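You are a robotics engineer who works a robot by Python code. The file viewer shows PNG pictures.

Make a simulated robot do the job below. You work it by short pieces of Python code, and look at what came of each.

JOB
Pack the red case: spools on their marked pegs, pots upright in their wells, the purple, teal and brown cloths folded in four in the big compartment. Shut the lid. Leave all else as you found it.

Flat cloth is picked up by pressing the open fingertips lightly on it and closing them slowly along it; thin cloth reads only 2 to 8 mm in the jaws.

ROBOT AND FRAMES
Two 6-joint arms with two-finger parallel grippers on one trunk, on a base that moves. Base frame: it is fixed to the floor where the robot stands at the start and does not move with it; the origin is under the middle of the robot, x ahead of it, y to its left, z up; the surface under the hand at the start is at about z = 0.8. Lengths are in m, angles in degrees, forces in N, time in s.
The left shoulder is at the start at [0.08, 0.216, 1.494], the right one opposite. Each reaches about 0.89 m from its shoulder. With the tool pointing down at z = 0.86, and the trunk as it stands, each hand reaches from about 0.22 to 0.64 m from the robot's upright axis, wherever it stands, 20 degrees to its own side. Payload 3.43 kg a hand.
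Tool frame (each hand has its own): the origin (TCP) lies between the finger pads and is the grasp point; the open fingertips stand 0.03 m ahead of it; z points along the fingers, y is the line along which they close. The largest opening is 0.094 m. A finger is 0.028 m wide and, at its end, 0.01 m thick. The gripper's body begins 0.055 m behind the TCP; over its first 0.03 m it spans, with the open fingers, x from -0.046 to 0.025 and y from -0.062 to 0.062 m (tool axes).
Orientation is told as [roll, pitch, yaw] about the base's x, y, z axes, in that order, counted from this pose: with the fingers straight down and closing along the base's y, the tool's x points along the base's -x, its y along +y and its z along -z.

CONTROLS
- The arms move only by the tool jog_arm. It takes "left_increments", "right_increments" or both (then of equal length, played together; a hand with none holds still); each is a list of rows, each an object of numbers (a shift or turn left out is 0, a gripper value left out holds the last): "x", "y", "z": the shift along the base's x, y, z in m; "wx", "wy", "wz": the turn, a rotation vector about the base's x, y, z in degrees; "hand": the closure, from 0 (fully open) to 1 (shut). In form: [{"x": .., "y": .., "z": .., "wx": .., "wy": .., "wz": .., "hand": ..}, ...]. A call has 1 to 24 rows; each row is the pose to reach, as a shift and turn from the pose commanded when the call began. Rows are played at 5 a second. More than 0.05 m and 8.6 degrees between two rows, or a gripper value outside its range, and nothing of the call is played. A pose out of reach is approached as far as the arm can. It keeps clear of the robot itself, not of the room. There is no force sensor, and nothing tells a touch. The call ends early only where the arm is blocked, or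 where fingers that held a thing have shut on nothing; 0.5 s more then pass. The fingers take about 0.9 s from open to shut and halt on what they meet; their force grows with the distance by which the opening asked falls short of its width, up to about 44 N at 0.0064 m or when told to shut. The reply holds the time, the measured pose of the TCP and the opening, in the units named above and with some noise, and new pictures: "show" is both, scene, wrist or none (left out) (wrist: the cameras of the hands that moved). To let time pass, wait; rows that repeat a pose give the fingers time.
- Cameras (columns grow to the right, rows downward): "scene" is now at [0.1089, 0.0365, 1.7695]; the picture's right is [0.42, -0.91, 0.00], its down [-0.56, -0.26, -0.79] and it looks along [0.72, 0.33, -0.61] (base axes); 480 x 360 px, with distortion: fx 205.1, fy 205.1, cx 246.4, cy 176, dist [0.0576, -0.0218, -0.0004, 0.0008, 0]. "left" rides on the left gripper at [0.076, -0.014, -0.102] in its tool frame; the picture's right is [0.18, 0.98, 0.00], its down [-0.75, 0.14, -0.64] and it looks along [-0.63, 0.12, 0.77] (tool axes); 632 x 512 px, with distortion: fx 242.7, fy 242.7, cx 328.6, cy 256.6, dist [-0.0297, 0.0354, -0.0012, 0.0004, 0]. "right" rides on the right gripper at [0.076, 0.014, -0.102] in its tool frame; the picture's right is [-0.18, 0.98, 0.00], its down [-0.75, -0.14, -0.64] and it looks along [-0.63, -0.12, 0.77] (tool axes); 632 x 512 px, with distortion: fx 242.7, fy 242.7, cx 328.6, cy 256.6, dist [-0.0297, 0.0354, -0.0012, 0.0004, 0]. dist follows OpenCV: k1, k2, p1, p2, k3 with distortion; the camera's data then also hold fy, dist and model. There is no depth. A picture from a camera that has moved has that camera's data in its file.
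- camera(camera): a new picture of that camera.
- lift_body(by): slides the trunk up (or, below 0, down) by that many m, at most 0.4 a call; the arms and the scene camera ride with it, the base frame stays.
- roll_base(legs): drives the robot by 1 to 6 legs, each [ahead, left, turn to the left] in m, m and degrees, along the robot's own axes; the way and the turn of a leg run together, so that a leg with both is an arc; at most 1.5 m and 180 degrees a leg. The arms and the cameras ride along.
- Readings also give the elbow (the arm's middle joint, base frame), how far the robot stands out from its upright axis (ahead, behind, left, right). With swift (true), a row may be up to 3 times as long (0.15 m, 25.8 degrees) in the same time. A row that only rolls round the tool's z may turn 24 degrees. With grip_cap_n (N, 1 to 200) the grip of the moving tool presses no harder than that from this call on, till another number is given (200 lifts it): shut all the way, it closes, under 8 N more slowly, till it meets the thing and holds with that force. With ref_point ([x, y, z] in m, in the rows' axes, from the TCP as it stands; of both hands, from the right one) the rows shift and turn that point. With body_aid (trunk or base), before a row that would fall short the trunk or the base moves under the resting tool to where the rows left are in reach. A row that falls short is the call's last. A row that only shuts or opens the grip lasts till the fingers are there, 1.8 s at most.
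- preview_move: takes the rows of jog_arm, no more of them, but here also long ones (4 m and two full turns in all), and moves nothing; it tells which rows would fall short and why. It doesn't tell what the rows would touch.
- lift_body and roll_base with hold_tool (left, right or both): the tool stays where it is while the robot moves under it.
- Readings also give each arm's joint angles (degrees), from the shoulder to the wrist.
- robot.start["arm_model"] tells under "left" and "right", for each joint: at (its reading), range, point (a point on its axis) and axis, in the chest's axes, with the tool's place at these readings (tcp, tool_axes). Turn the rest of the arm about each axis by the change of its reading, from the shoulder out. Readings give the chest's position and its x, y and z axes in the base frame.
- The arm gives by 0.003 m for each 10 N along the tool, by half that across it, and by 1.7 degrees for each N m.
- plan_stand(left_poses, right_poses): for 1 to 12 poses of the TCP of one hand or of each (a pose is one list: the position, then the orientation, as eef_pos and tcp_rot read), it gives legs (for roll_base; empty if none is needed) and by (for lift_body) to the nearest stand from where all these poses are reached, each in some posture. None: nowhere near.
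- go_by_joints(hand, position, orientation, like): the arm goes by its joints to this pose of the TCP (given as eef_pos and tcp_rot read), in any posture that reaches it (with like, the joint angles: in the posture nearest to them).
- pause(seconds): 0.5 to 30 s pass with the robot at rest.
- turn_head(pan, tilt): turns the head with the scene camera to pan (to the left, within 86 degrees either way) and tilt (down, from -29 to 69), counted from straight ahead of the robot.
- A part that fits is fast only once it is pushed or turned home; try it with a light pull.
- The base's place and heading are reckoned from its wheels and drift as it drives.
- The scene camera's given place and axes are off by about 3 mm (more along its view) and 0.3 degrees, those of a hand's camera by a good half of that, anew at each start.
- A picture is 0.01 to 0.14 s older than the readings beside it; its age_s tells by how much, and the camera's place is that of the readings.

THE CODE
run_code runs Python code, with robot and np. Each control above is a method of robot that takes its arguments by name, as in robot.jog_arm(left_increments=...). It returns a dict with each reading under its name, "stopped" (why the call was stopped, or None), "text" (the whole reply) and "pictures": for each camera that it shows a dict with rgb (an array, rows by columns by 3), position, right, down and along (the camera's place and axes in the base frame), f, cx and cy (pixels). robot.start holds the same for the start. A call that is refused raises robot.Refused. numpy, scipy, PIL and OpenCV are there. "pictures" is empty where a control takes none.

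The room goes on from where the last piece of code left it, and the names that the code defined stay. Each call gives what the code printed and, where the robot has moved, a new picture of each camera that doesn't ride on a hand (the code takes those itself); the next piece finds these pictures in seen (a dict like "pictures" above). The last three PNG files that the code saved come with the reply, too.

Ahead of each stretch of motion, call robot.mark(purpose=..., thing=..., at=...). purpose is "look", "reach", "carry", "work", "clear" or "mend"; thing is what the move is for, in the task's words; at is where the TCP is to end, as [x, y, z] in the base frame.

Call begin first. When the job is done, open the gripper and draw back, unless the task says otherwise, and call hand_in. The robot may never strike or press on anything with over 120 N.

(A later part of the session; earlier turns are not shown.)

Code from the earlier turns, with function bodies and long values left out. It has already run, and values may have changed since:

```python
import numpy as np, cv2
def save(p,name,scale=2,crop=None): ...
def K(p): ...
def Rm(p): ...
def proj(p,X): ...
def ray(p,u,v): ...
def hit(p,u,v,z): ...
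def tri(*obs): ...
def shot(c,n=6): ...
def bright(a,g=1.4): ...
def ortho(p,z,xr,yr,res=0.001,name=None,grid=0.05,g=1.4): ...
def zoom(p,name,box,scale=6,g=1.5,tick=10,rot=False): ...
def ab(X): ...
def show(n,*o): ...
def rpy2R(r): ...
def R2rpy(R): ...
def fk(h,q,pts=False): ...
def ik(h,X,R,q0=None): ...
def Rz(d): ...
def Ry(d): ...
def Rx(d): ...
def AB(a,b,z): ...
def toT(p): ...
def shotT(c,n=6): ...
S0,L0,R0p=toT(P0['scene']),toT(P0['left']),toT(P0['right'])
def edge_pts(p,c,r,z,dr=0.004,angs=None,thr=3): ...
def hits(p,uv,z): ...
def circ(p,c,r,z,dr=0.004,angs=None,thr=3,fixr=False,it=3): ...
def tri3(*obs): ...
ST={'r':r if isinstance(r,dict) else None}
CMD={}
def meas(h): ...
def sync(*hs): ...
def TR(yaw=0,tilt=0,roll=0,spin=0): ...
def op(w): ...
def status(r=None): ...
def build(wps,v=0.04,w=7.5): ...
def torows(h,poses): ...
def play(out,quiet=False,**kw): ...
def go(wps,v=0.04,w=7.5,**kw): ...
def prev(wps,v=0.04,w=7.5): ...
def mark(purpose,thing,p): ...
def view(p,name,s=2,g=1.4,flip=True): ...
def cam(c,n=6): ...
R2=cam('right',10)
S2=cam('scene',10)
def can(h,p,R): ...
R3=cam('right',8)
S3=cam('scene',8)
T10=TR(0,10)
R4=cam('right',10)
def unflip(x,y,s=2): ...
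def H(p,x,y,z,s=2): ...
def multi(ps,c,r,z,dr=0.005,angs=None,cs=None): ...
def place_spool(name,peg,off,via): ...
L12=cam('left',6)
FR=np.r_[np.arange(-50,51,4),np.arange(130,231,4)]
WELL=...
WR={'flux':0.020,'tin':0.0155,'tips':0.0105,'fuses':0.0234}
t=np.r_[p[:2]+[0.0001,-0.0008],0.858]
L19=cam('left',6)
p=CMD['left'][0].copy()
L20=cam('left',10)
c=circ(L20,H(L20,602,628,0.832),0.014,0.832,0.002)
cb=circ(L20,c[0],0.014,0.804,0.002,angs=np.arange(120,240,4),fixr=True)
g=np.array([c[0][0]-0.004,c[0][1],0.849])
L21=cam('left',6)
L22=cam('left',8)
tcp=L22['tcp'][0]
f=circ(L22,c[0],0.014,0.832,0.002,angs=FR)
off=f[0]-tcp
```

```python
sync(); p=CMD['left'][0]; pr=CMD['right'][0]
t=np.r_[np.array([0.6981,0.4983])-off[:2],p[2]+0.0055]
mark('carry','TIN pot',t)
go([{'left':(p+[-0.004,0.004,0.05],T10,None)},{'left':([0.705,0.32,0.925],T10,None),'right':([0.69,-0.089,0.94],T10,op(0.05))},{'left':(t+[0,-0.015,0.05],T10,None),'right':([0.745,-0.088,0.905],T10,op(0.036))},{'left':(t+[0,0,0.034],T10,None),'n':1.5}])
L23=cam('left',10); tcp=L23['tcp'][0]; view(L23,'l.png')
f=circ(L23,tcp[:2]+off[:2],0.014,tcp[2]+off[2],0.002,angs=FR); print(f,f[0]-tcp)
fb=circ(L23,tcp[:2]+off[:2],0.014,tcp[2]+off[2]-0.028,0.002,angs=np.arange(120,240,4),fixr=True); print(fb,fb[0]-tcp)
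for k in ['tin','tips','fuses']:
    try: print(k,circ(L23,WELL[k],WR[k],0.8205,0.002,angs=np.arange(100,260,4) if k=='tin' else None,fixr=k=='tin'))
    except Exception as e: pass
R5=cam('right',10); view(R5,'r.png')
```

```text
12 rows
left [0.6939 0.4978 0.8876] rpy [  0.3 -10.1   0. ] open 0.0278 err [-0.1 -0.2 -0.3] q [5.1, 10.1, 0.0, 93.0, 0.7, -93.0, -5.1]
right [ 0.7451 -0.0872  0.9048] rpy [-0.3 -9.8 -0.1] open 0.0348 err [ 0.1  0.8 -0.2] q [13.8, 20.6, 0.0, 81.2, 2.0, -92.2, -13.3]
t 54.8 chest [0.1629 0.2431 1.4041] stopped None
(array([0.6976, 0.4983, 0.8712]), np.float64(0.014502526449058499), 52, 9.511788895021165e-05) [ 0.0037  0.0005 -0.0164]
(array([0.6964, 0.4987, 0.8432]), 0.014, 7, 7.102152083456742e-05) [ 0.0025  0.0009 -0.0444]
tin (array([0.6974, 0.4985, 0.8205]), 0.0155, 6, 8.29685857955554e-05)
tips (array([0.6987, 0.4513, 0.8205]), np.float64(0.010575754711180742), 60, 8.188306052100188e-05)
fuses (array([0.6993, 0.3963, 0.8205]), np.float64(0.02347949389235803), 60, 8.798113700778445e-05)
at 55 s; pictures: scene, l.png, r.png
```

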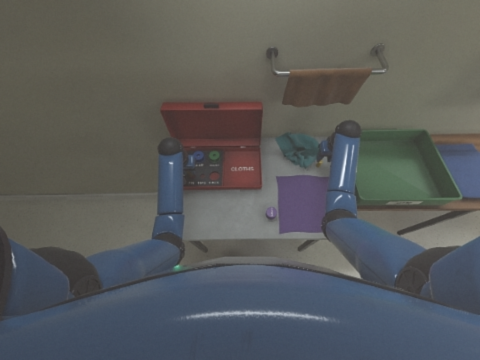

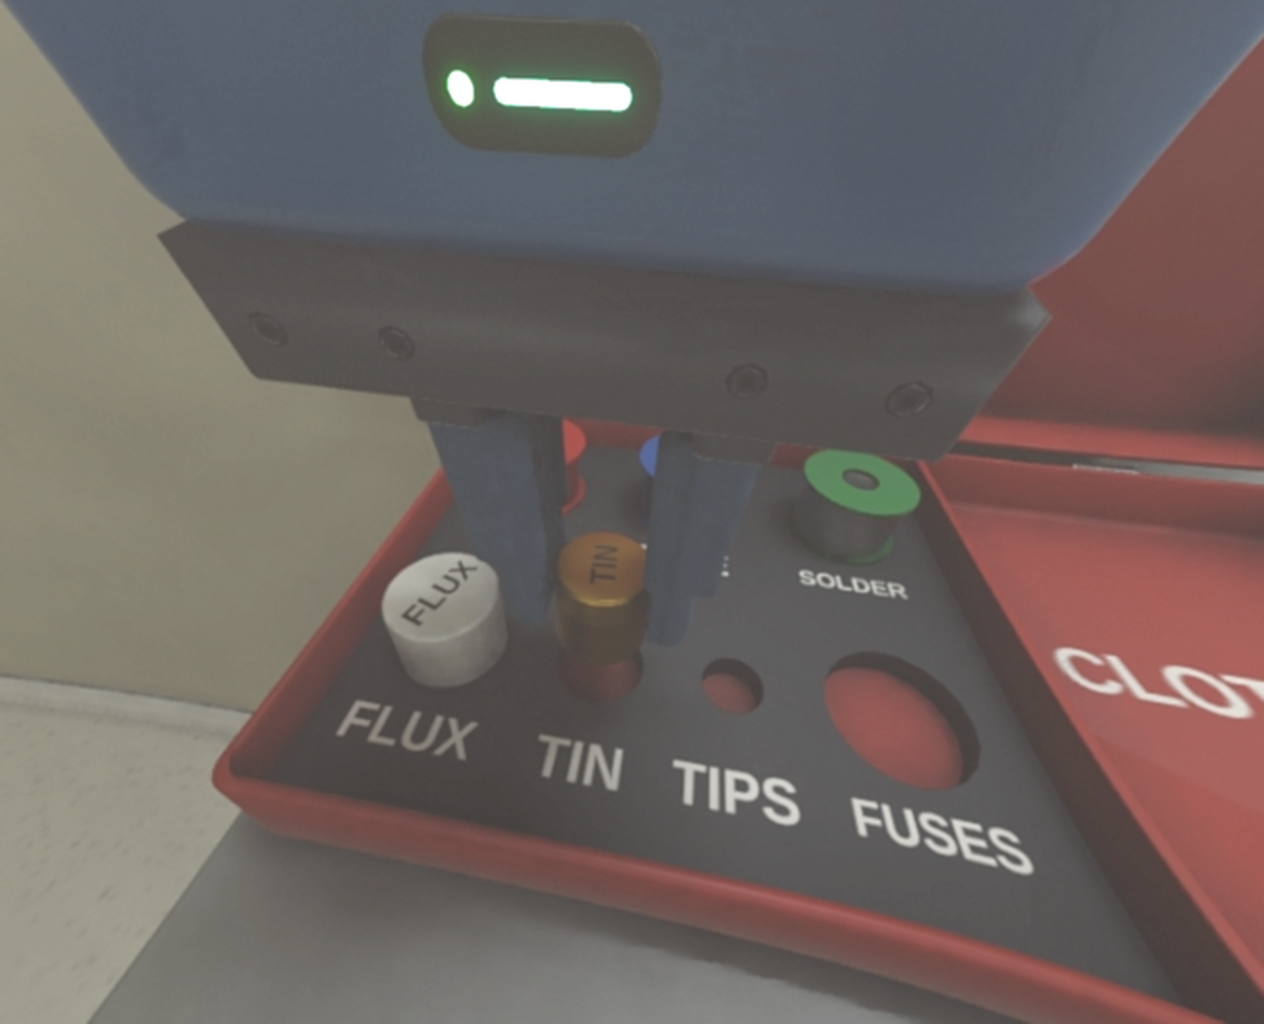

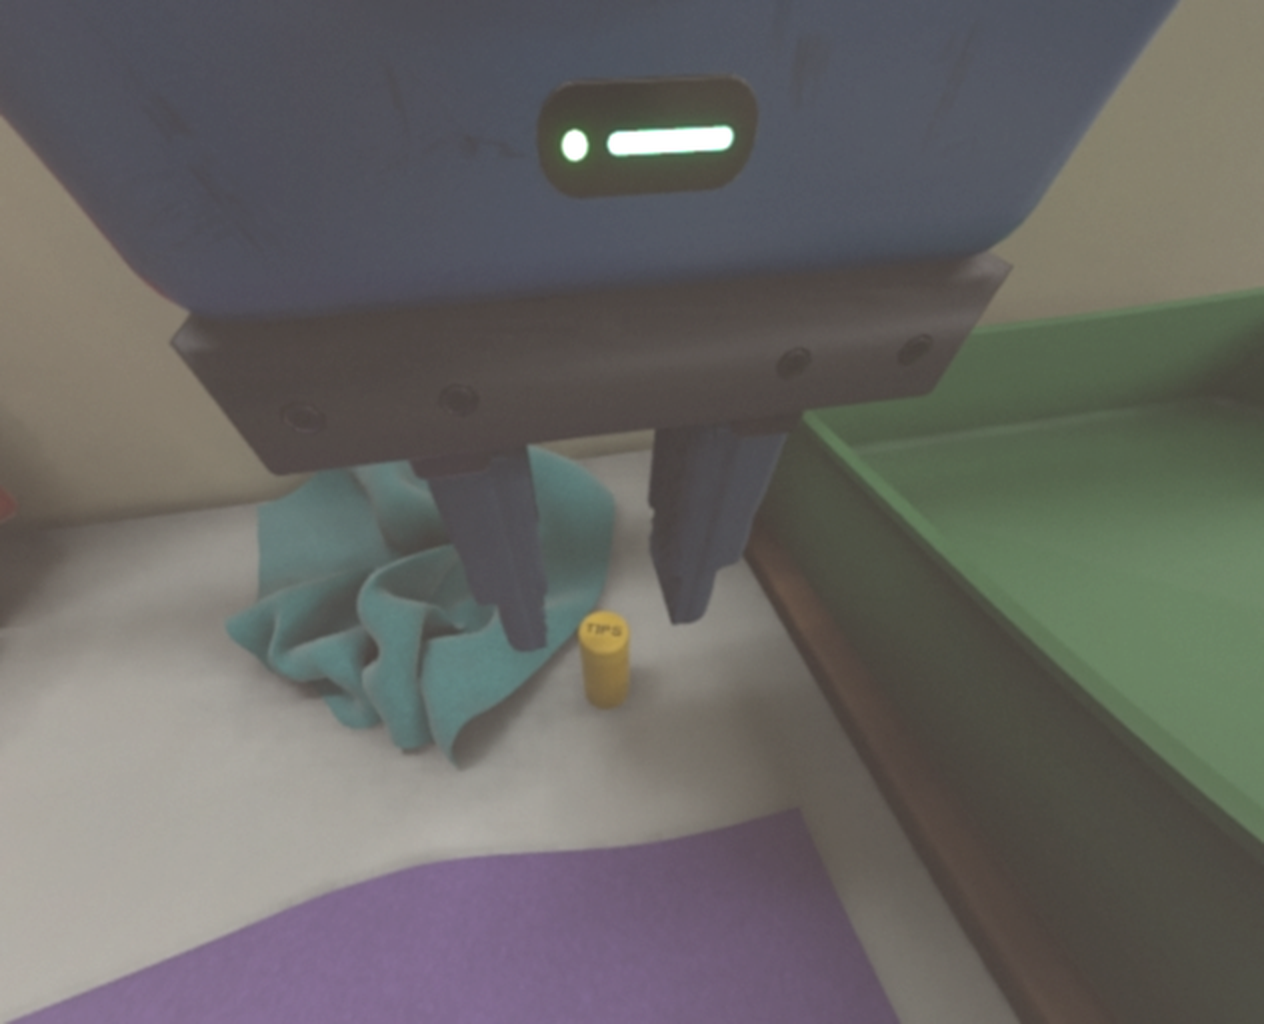

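```python
sync('left'); p=CMD['left'][0]
t=np.r_[p[:2]+[0.0005,0.0],0.8539]
go([{'left':(t+[0,0,0.016],T10,None),'n':2},{'left':(t,T10,None),'n':4}])
L24=cam('left',4); view(L24,'l0.png')
multi([R4,R5],(0.7582,-0.0882),0.009,0.8434,0.003)
print(circ(R5,(0.7582,-0.0882),0.009,0.803,0.003,angs=np.arange(110,250,4),fixr=True))
```

```text
6 rows
left [0.6945 0.4976 0.8546] rpy [  0.3 -10.2  -0. ] open 0.0278 err [ 0.1 -0.2  0.7] q [5.1, 9.7, 0.0, 87.5, 0.7, -87.1, -5.1]
right [ 0.7452 -0.0874  0.9047] rpy [-0.3 -9.8 -0.1] open 0.0348 err [ 0.2  0.6 -0.3] q [13.8, 20.6, 0.0, 81.2, 2.0, -92.3, -13.3]
t 56.5 chest [0.1632 0.2431 1.4041] stopped None
   right 7 [ 0.7571 -0.088   0.8434] 0.0093 60 3e-05
   right 28 [ 0.7576 -0.0881  0.8434] 0.0092 60 9e-05
  => (array([ 0.7584, -0.0881,  0.8422]), [5.884740778478209e-05, 5.88474077847418e-05])
(array([ 0.7573, -0.0878,  0.803 ]), 0.009, 35, 7.278793962304728e-05)
at 56 s; pictures: scene, l0.png
```

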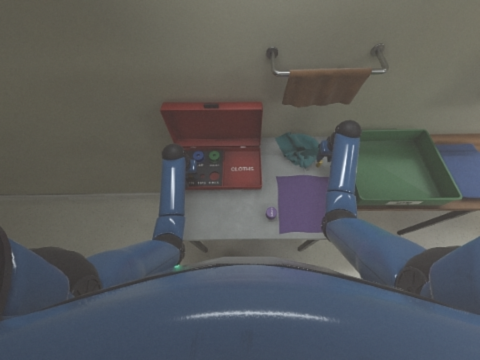

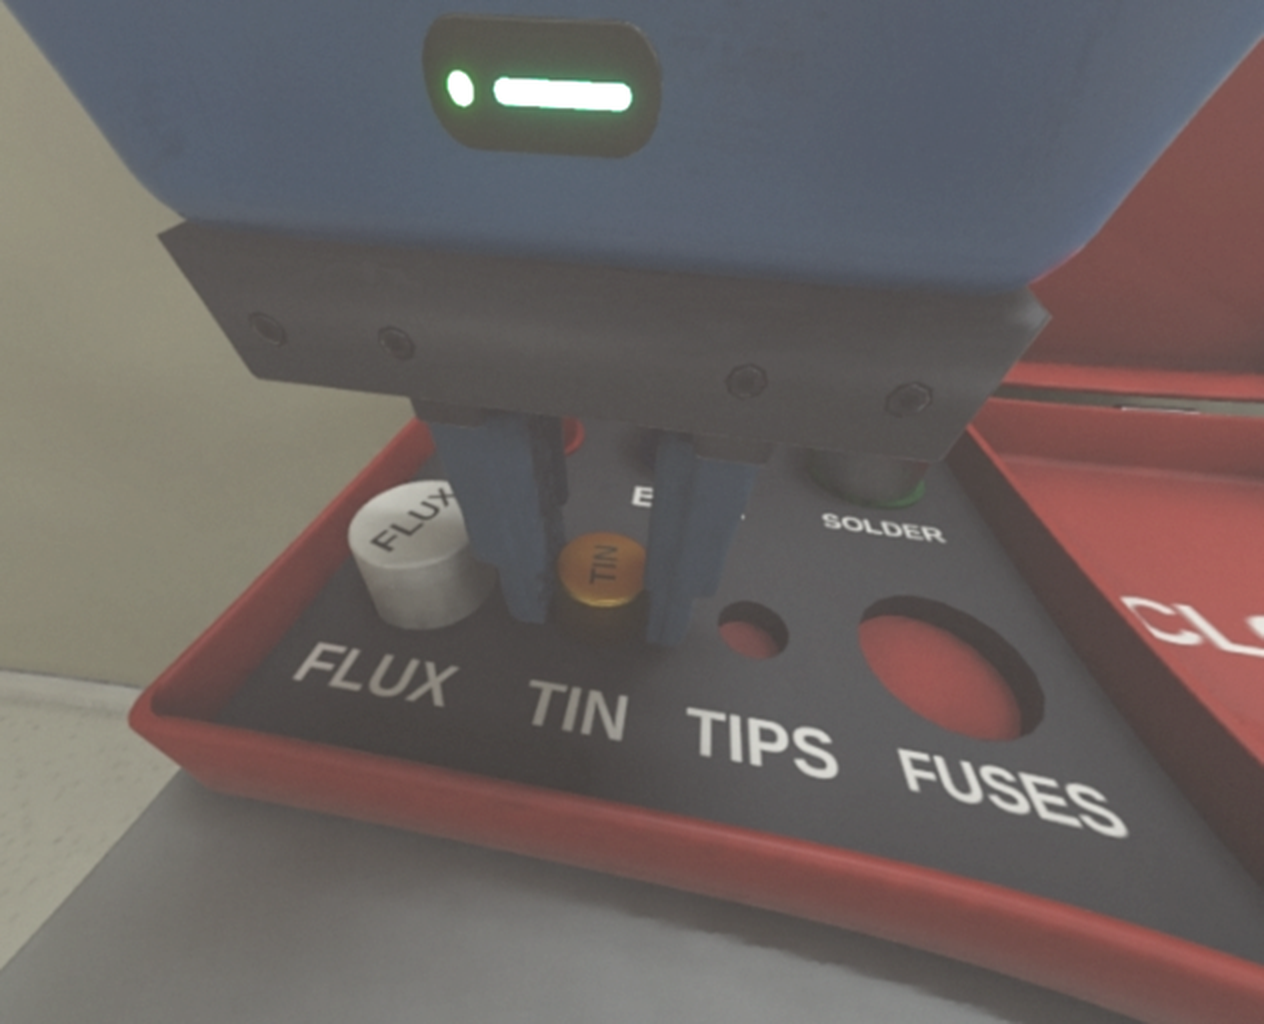

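```python
p=CMD['left'][0].copy()
mark('clear','TIN pot',p+[0,0,0.05])
go([{'left':(None,None,op(0.033))}],quiet=True)
sync('right')
g=np.array([0.517,0.1458,0.851]); gr=np.array([0.755,-0.088,0.856])
mark('reach','FUSES pot and TIPS pot',g)
go([{'left':(p+[0,-0.002,0.045],T10,None),'n':2},{'left':([0.60,0.32,0.925],T10,op(0.064))},{'left':(g+[0.003,0.008,0.048],T10,op(0.064)),'right':(gr+[-0.002,0,0.035],T10,None)},{'left':(g,T10,None),'right':(gr,T10,None),'n':3}])
L25=cam('left',6); R6=cam('right',6); view(L25,'l.png'); view(R6,'r.png')
multi([L12,L25],(0.5207,0.1458),0.022,0.838,0.003); multi([R4,R5,R6],(0.7582,-0.0882),0.009,0.8425,0.003)
```

```text
16 rows
left [0.5167 0.1457 0.8513] rpy [ -0.1 -10.2   0.3] open 0.0635 err [-0.3 -0.1  0.3] q [-52.8, 5.9, 0.0, 91.8, -8.1, -91.5, 52.3]
right [ 0.7551 -0.0883  0.8554] rpy [  0.3 -10.2  -0.2] open 0.0348 err [ 0.1 -0.3 -0.6] q [13.9, 22.1, 0.0, 70.0, 2.7, -82.3, -13.7]
t 60.8 chest [0.1628 0.2429 1.4041] stopped None
   left 16 [0.5207 0.1458 0.838 ] 0.022 44 0.00017
   left 30 [0.5199 0.1456 0.838 ] 0.0222 56 0.00013
  => (array([0.5207, 0.1457, 0.8376]), [0.00027519082936218166, 0.00027519082936212794])
   right 7 [ 0.7579 -0.088   0.8425] 0.0094 60 1e-05
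   right 28 [ 0.7582 -0.0882  0.8425] 0.0092 60 9e-05
   right 31 [ 0.759  -0.0883  0.8425] 0.0091 54 0.00016
  => (array([ 0.7583, -0.0882,  0.8426]), [0.0003649123834749911, 0.0001032428154650047, 0.0004628961080001677])
at 61 s; pictures: scene, l.png, r.png
```

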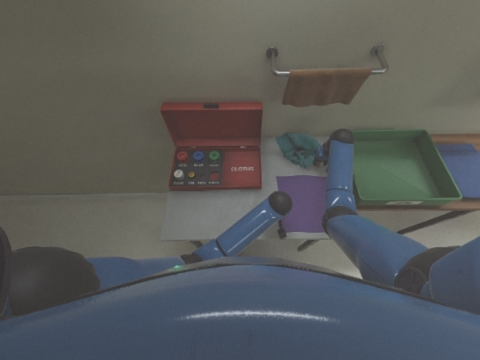

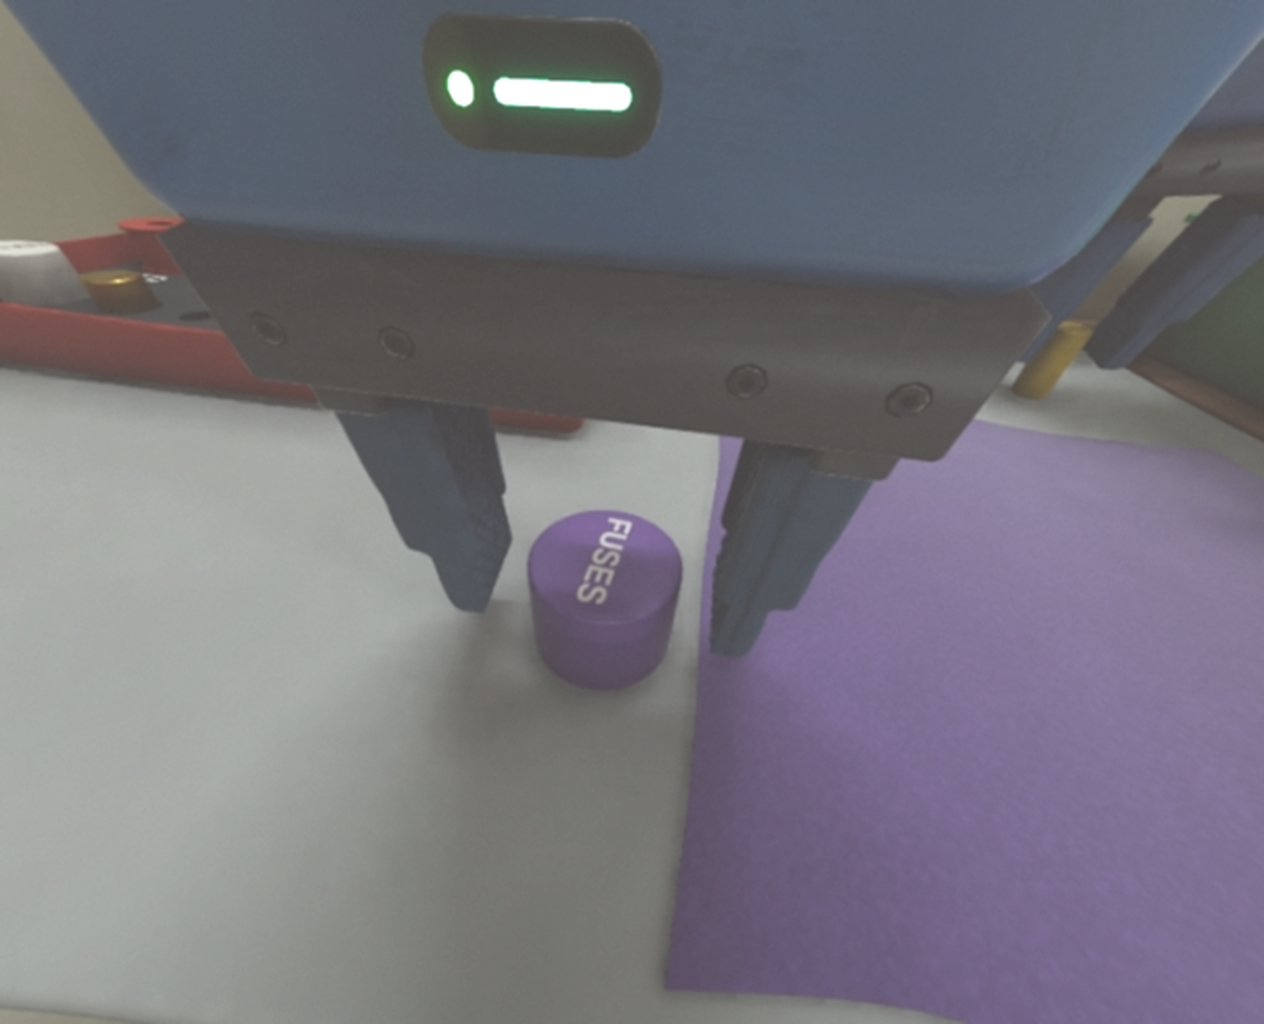

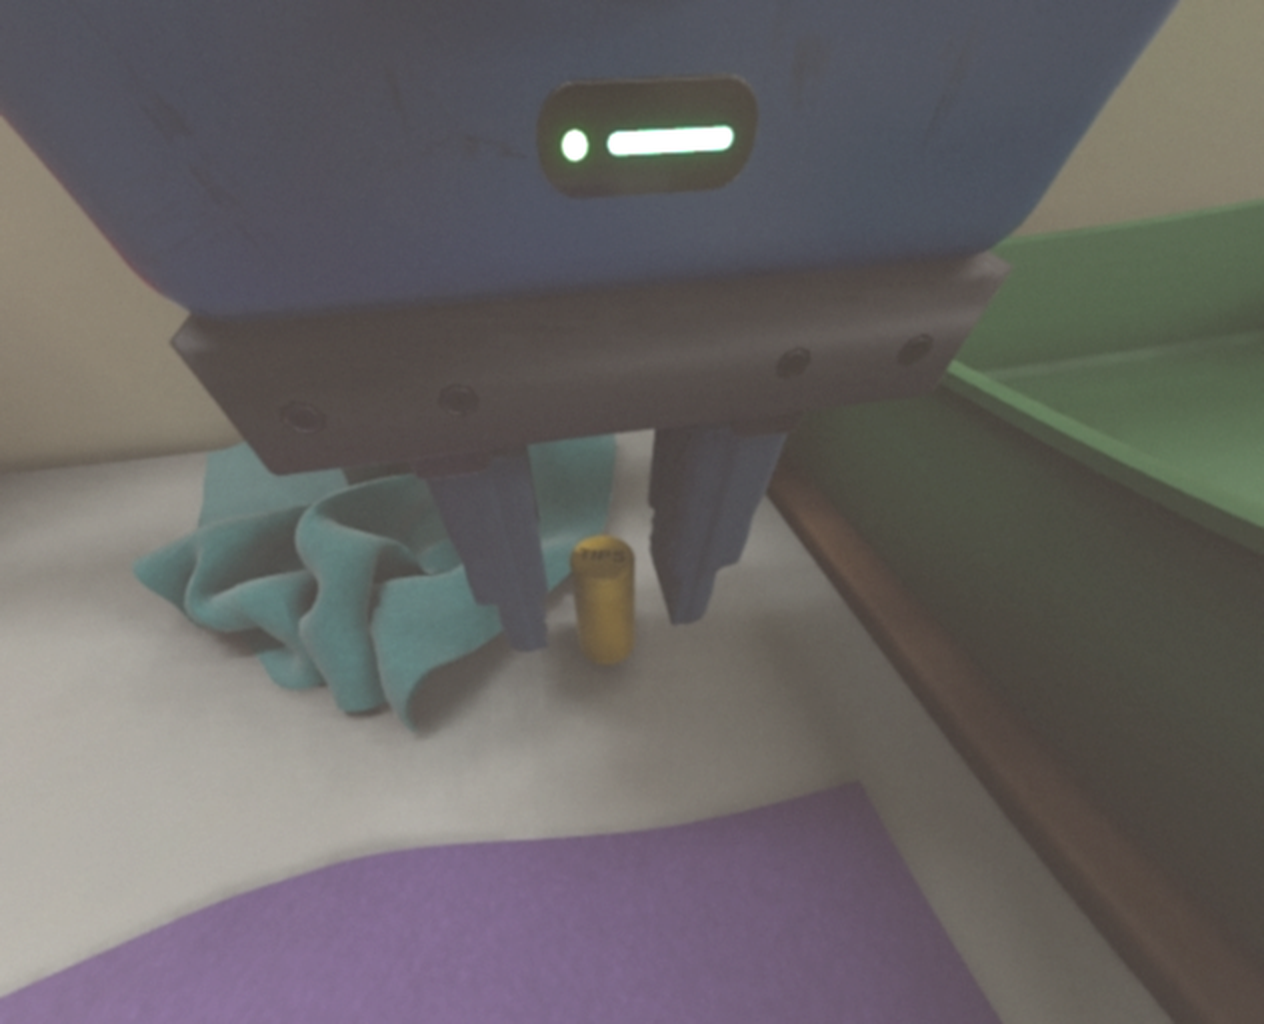

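```python
go([{'left':(None,None,1.0),'right':(None,None,1.0)}],quiet=True,grip_cap_n=25)
L26=cam('left',8); R7=cam('right',8)
f=circ(L26,(0.5207,0.1457),0.022,0.8376,0.002,angs=FR); off=f[0]-L26['tcp'][0]; print(f,off,ST['r']['left_opening'])
fb=circ(L26,(0.5207,0.1457),0.022,0.804,0.002,angs=np.arange(120,240,4),fixr=True); print(fb)
f=circ(R7,(0.7585,-0.0882),0.009,0.8426,0.002,angs=FR); offr=f[0]-R7['tcp'][0]; print(f,offr,ST['r']['right_opening'])
fb=circ(R7,(0.7585,-0.0882),0.009,0.8025,0.002,angs=np.arange(120,240,4),fixr=True); print(fb); offrb=fb[0]-R7['tcp'][0]
sync(); p=CMD['left'][0]; pr=CMD['right'][0]
t=np.r_[np.array([0.6993,0.3964])-off[:2],p[2]+0.0055]
mark('carry','FUSES pot',t)
go([{'left':(p+[0.004,0.006,0.045],T10,None),'right':(pr+[-0.004,0,0.045],T10,None)},{'left':([0.62,0.28,0.92],T10,None),'right':([0.73,-0.02,0.93],T10,None)},{'left':(t+[-0.01,-0.012,0.048],T10,None),'right':([0.72,0.06,0.935],T10,None)},{'left':(t+[0,0,0.034],T10,None),'n':1.5}])
L27=cam('left',10); tcp=L27['tcp'][0]; view(L27,'l.png')
f=circ(L27,tcp[:2]+off[:2],0.022,tcp[2]+off[2],0.002,angs=FR); print(f,f[0]-tcp)
print(circ(L27,WELL['tips'],WR['tips'],0.8205,0.002))
```

```text
(array([0.5209, 0.1461, 0.8376]), np.float64(0.022238267598721297), 47, 0.00011756657559786748) [ 0.0042  0.     -0.014 ] 0.0438
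(array([0.5208, 0.1463, 0.804 ]), 0.022, 26, 8.30767352212533e-05)
(array([ 0.7593, -0.0877,  0.8426]), np.float64(0.00859819958017125), 43, 9.452446471607152e-05) [ 0.0044  0.0007 -0.0133] 0.018
(array([ 0.7581, -0.0874,  0.8025]), 0.009, 30, 0.00012464108114301417)
10 rows
left [0.6956 0.3963 0.8904] rpy [  0.  -10.1   0.2] open 0.0438 err [ 0.4 -0.1 -0.7] q [-8.7, 10.9, 0.0, 92.5, -1.5, -93.4, 8.6]
right [0.7206 0.0602 0.9354] rpy [-0.1 -9.8  0.1] open 0.018 err [0.6 0.2 0.4] q [-4.1, 15.4, 0.0, 94.4, -0.8, -100.0, 3.9]
t 65.2 chest [0.1629 0.2433 1.4041] stopped None
(array([0.7003, 0.3965, 0.8764]), np.float64(0.021853170067941713), 42, 8.179102970784502e-05) [ 0.0048  0.0002 -0.014 ]
(array([0.6984, 0.452 , 0.8205]), np.float64(0.01058238285084789), 56, 8.269909571227609e-05)
at 65 s; pictures: scene, l.png
```

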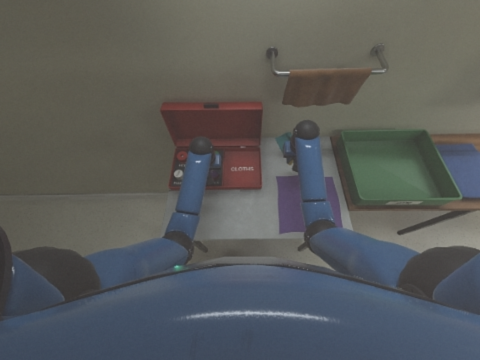

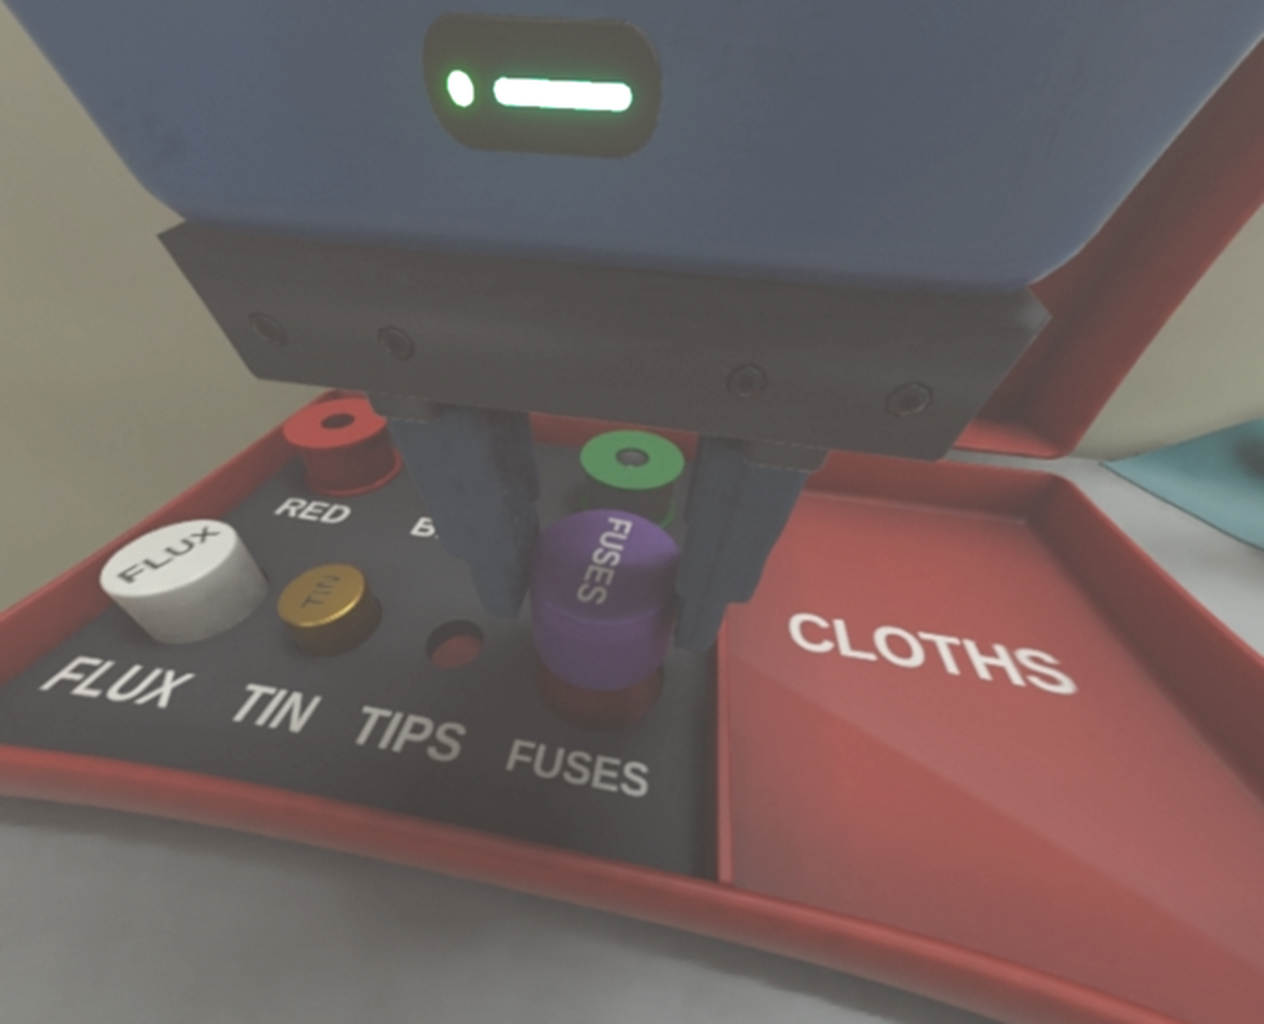

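```python
sync('left'); p=CMD['left'][0]
t=np.r_[p[:2]+[-0.001,0.0005],0.8571]
go([{'left':(t+[0,0,0.016],T10,None),'n':2},{'left':(t,T10,None),'n':4}])
L28=cam('left',4); view(L28,'l.png'); tcp=L28['tcp'][0]
f=circ(L28,tcp[:2]+off[:2],0.022,tcp[2]+off[2],0.002,angs=FR); print(f,f[0]-tcp)
```

```text
6 rows
left [0.6941 0.3966 0.8576] rpy [ -0.  -10.1  -0.3] open 0.0438 err [-0.5 -0.2  0.5] q [-8.6, 10.2, 0.0, 87.4, -1.4, -87.6, 8.2]
right [0.7206 0.06   0.9354] rpy [-0.1 -9.8  0.1] open 0.018 err [0.6 0.  0.4] q [-4.1, 15.5, 0.0, 94.4, -0.8, -100.0, 3.9]
t 66.9 chest [0.1629 0.2431 1.4041] stopped None
(array([0.6981, 0.3966, 0.8436]), np.float64(0.022602099525498257), 50, 0.00013654612283743942) [ 0.004  0.    -0.014]
at 67 s; pictures: scene, l.png
```

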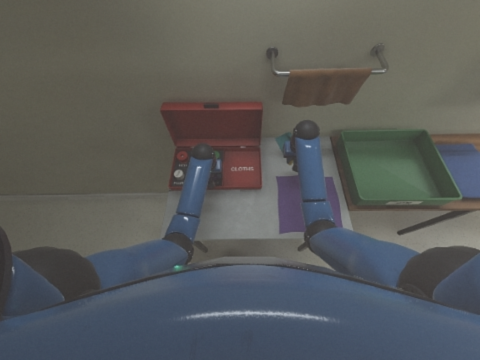

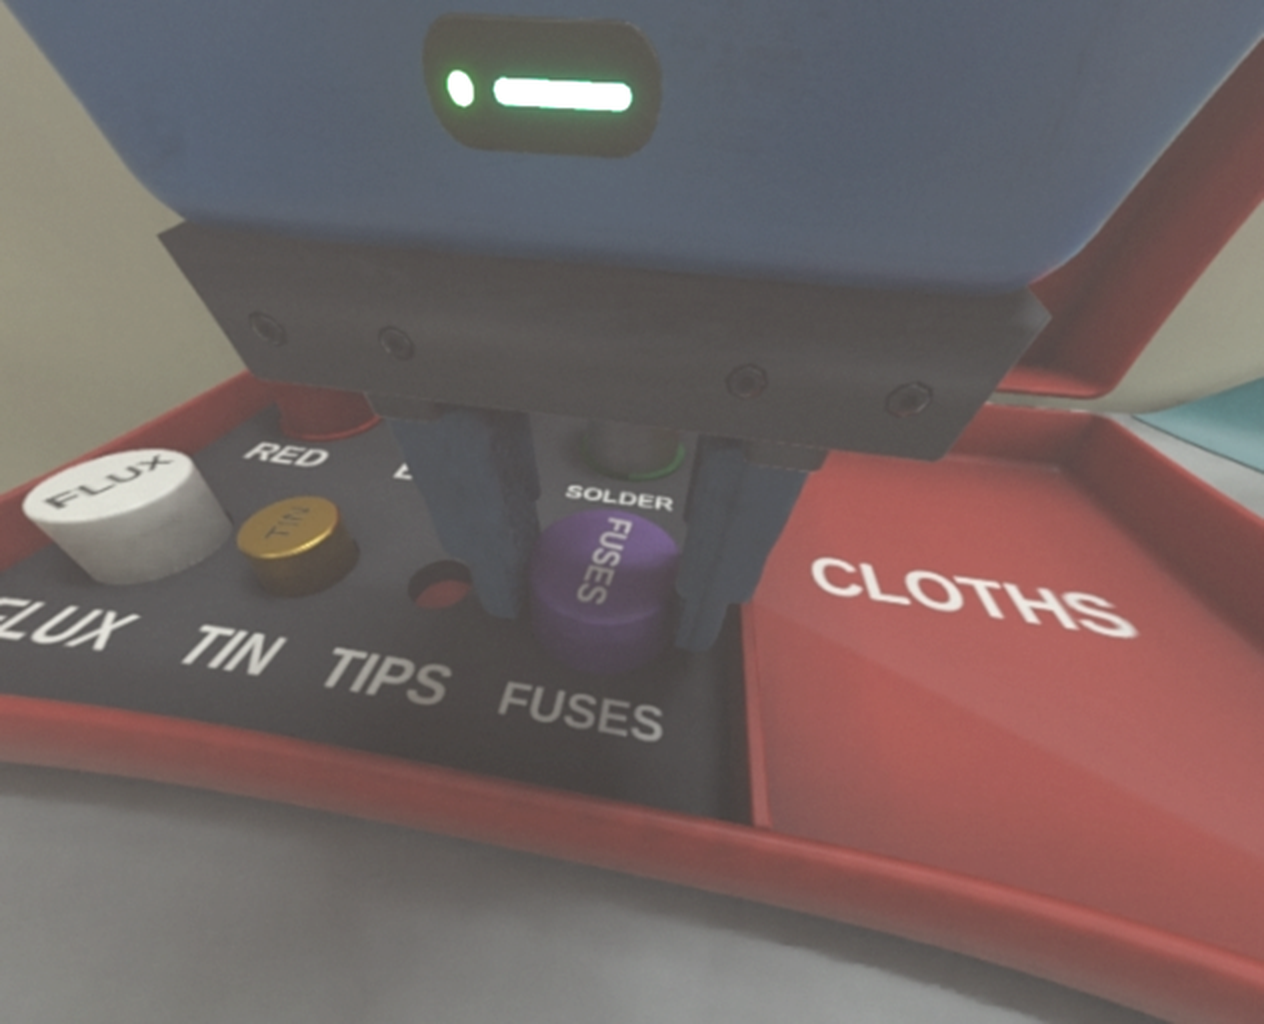

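```python
p=CMD['left'][0].copy()
mark('clear','FUSES pot',p+[0,0,0.05])
go([{'left':(None,None,op(0.050))}],quiet=True)
sync('right')
offr_m=np.array([0.004,0.0008])
t=np.r_[np.array([0.6962,0.4520])-offr_m,0.856+0.0055]
wp=[{'left':(p+[0,0.002,0.045],T10,None),'n':2},{'left':([0.60,0.52,0.93],T10,None),'right':([0.71,0.21,0.935],T10,None)},{'left':([0.53,0.58,0.93],T10,op(0.04)),'right':([0.70,0.37,0.925],T10,None)},{'right':(t+[0,-0.008,0.045],T10,None)},{'right':(t+[0,0,0.034],T10,None),'n':1.5}]
prev(wp)
mark('carry','TIPS pot',t)
go(wp)
R8=cam('right',10); view(R8,'r.png'); tcp=R8['tcp'][0]
f=circ(R8,tcp[:2]+offr[:2],0.009,tcp[2]+offr[2],0.002,angs=FR); print(f,f[0]-tcp)
fb=circ(R8,tcp[:2]+offr[:2],0.009,tcp[2]+offrb[2],0.002,angs=np.arange(120,240,4),fixr=True); print(fb,fb[0]-tcp)
print(circ(R8,(0.6962,0.452),0.0105,0.819,0.002,angs=np.arange(70,290,4),fixr=True,thr=1.5))
```

```text
14 rows: every row is in reach
14 rows
left [0.5298 0.58   0.9303] rpy [-0.2 -9.9 -0.2] open 0.0397 err [-0.2  0.   0.3] q [25.6, -10.0, 0.0, 123.3, 4.6, -104.3, -24.4]
right [0.6915 0.4518 0.8954] rpy [-0.1 -9.9  0.1] open 0.018 err [-0.7  0.6 -0.1] q [-45.7, 44.8, 0.0, 38.2, -7.4, -76.2, 47.0]
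t 71.0 chest [0.1628 0.2432 1.4041] stopped None
(array([0.6959, 0.4526, 0.8821]), np.float64(0.008641222588139399), 36, 0.00011129626173276511) [ 0.0044  0.0008 -0.0133]
(array([0.6945, 0.4523, 0.842 ]), 0.009, 30, 8.538814742897315e-05) [ 0.003   0.0005 -0.0534]
(array([0.697 , 0.4523, 0.819 ]), 0.0105, 51, 0.00015058127804473513)
at 71 s; pictures: scene, r.png
```

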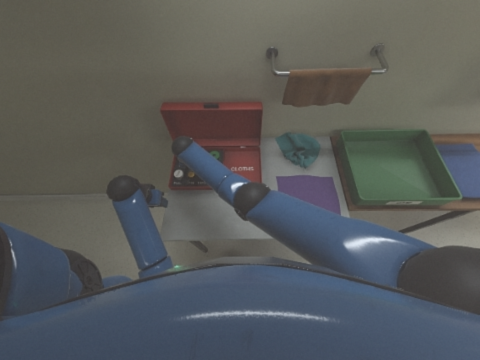

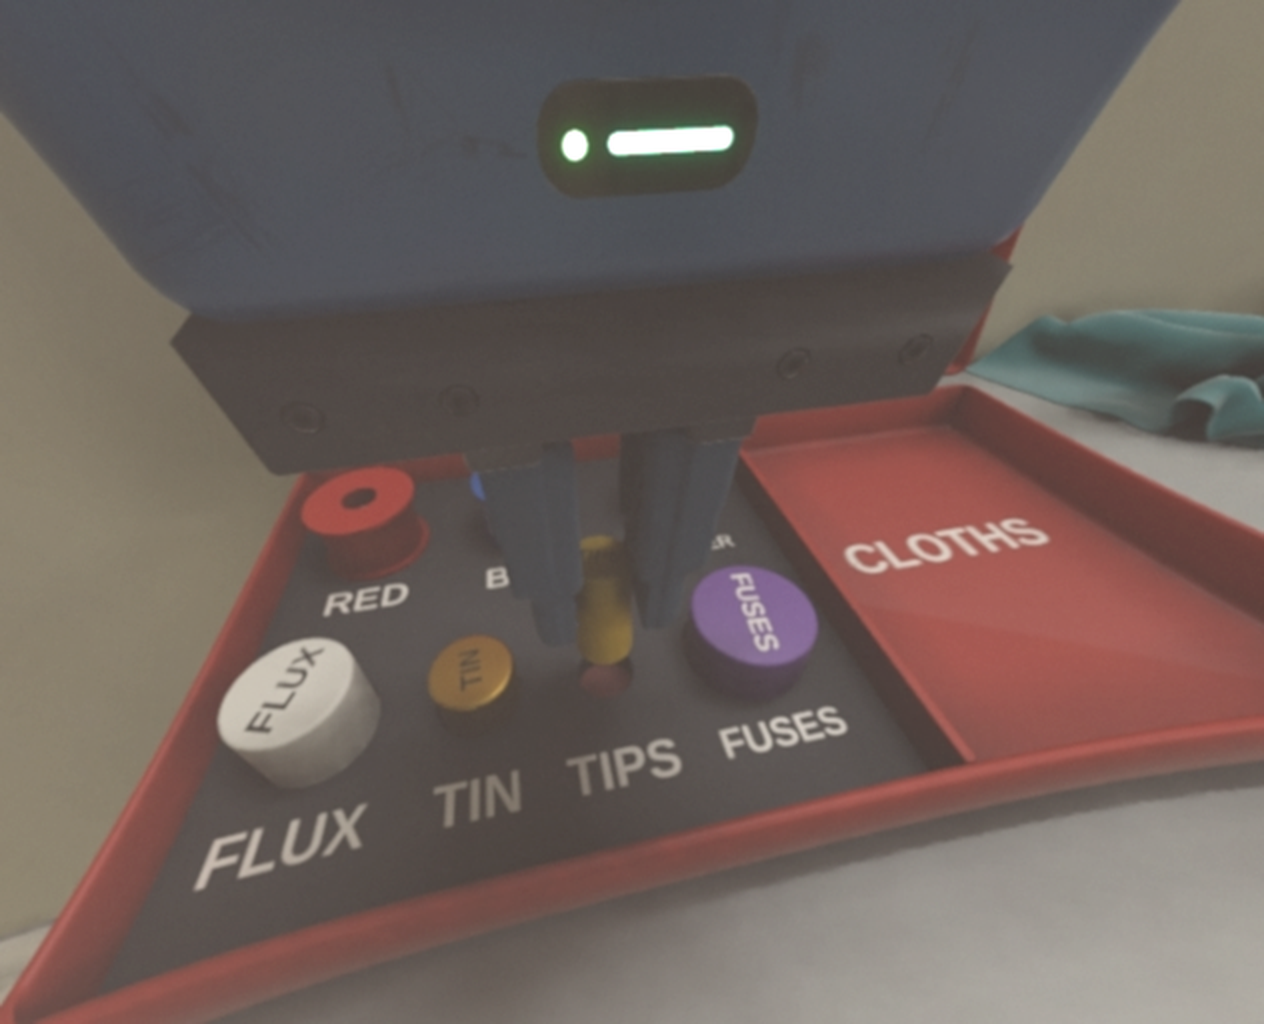

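```python
sync('right'); p=CMD['right'][0]
t=np.r_[p[:2]+[0.0012,-0.0001],0.8612]
go([{'right':(t+[0,0,0.016],T10,None),'n':2},{'right':(t,T10,None),'n':4}])
R9=cam('right',8); view(R9,'r.png'); tcp=R9['tcp'][0]
f=circ(R9,tcp[:2]+offr[:2],0.009,tcp[2]+offr[2],0.002,angs=FR); print(f,f[0]-tcp)
zoom(R9,'z.png',(290,150,370,260),9,g=2)
```

```text
6 rows
left [0.5293 0.5801 0.93  ] rpy [-0.2 -9.9 -0.2] open 0.0397 err [-0.7  0.1  0. ] q [25.7, -10.0, 0.0, 123.4, 4.6, -104.6, -24.4]
right [0.6933 0.4513 0.862 ] rpy [ -0.1 -10.    0.1] open 0.018 err [ 0.6 -0.4  0.8] q [-45.5, 51.6, 0.0, 18.5, -8.0, -63.4, 48.6]
t 72.6 chest [0.1623 0.2433 1.4027] stopped None
(array([0.6981, 0.4516, 0.8487]), np.float64(0.00849414230119312), 38, 0.00016919922080345807) [ 0.0048  0.0002 -0.0133]
at 73 s; pictures: scene, r.png, z.png
```

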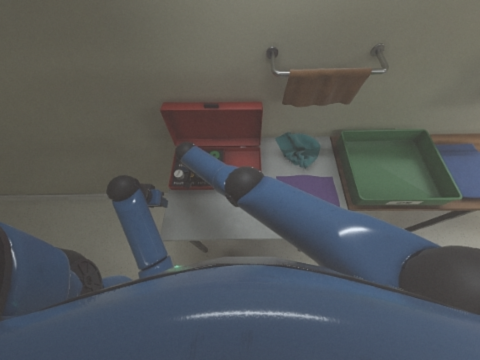

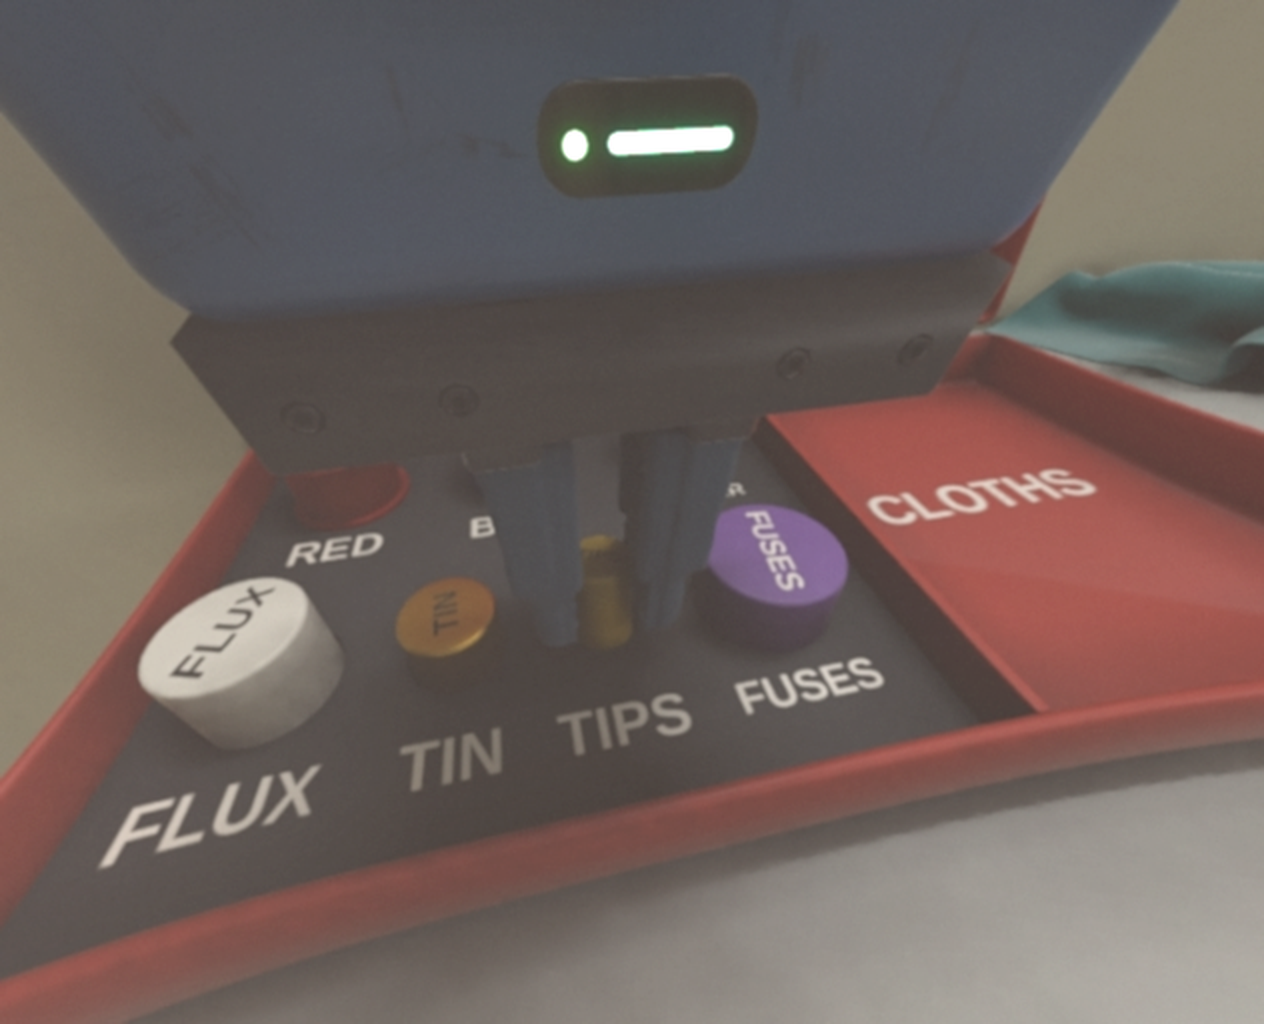

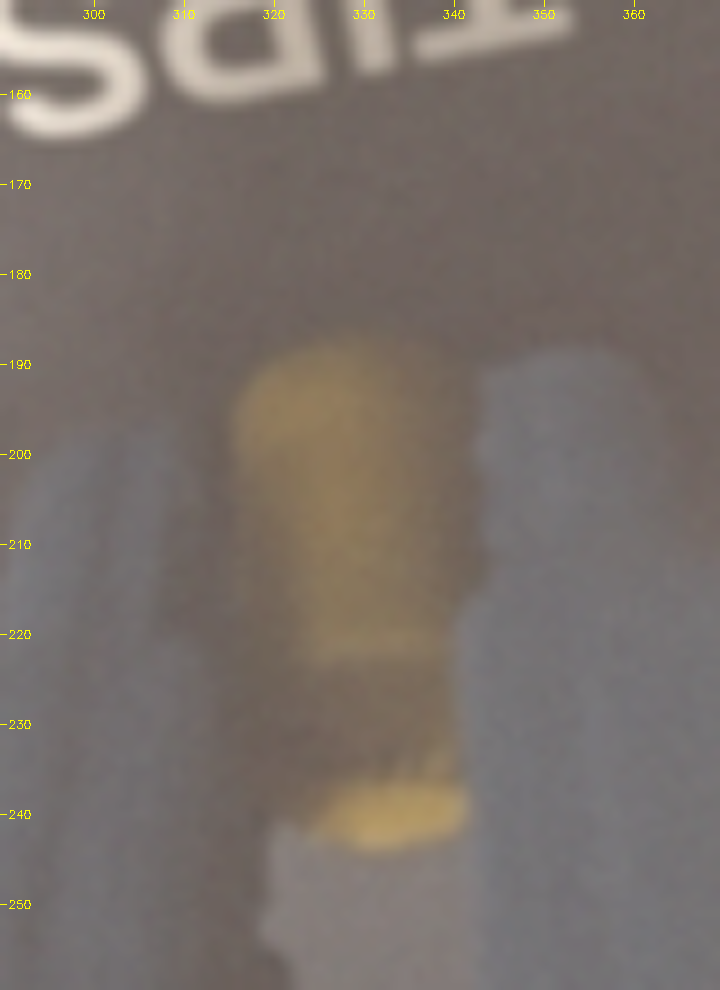

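```python
def U(p,x,y): return (p,*unflip(x,y))
print('tray far-left rim corner',tri(U(R5,808,413),(S2,333.5,142)), tri(U(R5,808,413),(R2,0,0))[0] if 0 else '')
# left rim line: intersect rays with heights
for z in [0.87,0.89,0.91]:
    print(z,'R4',H(R4,900,690,z),H(R4,1030,812,z),'R5',H(R5,1000,600,z),H(R5,1200,790,z),'R6',H(R6,1100,440,z),'S2',hit(S2,340,170,z),hit(S2,350,206,z))
ortho(S3,0.804,(0.40,0.98),(-0.3,0.3),0.0006,'s.png')
ortho(R4,0.804,(0.50,0.98),(-0.3,0.25),0.0005,'r.png')
ortho(R0p,0.804,(0.40,0.8),(-0.25,0.25),0.0005,'l.png');
```

```text
tray far-left rim corner (array([ 0.943 , -0.2505,  0.8176]), [0.02255411826329185, 0.022554118263291748]) 
0.87 R4 [ 0.605  -0.2039  0.87  ] [ 0.5602 -0.2169  0.87  ] R5 [ 0.7249 -0.2093  0.87  ] [ 0.6729 -0.2069  0.87  ] R6 [ 0.7457 -0.2201  0.87  ] S2 [ 0.7502 -0.2039  0.87  ] [ 0.5688 -0.2085  0.87  ]
0.89 R4 [ 0.5963 -0.1899  0.89  ] [ 0.5565 -0.2015  0.89  ] R5 [ 0.713  -0.1871  0.89  ] [ 0.6694 -0.1851  0.89  ] R6 [ 0.7226 -0.1805  0.89  ] S2 [ 0.7388 -0.1936  0.89  ] [ 0.5616 -0.198   0.89  ]
0.91 R4 [ 0.5877 -0.176   0.91  ] [ 0.5527 -0.1862  0.91  ] R5 [ 0.7011 -0.165   0.91  ] [ 0.666  -0.1634  0.91  ] R6 [ 0.6995 -0.1408  0.91  ] S2 [ 0.7274 -0.1832  0.91  ] [ 0.5545 -0.1875  0.91  ]
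at 73 s; pictures: s.png, r.png, l.png
```

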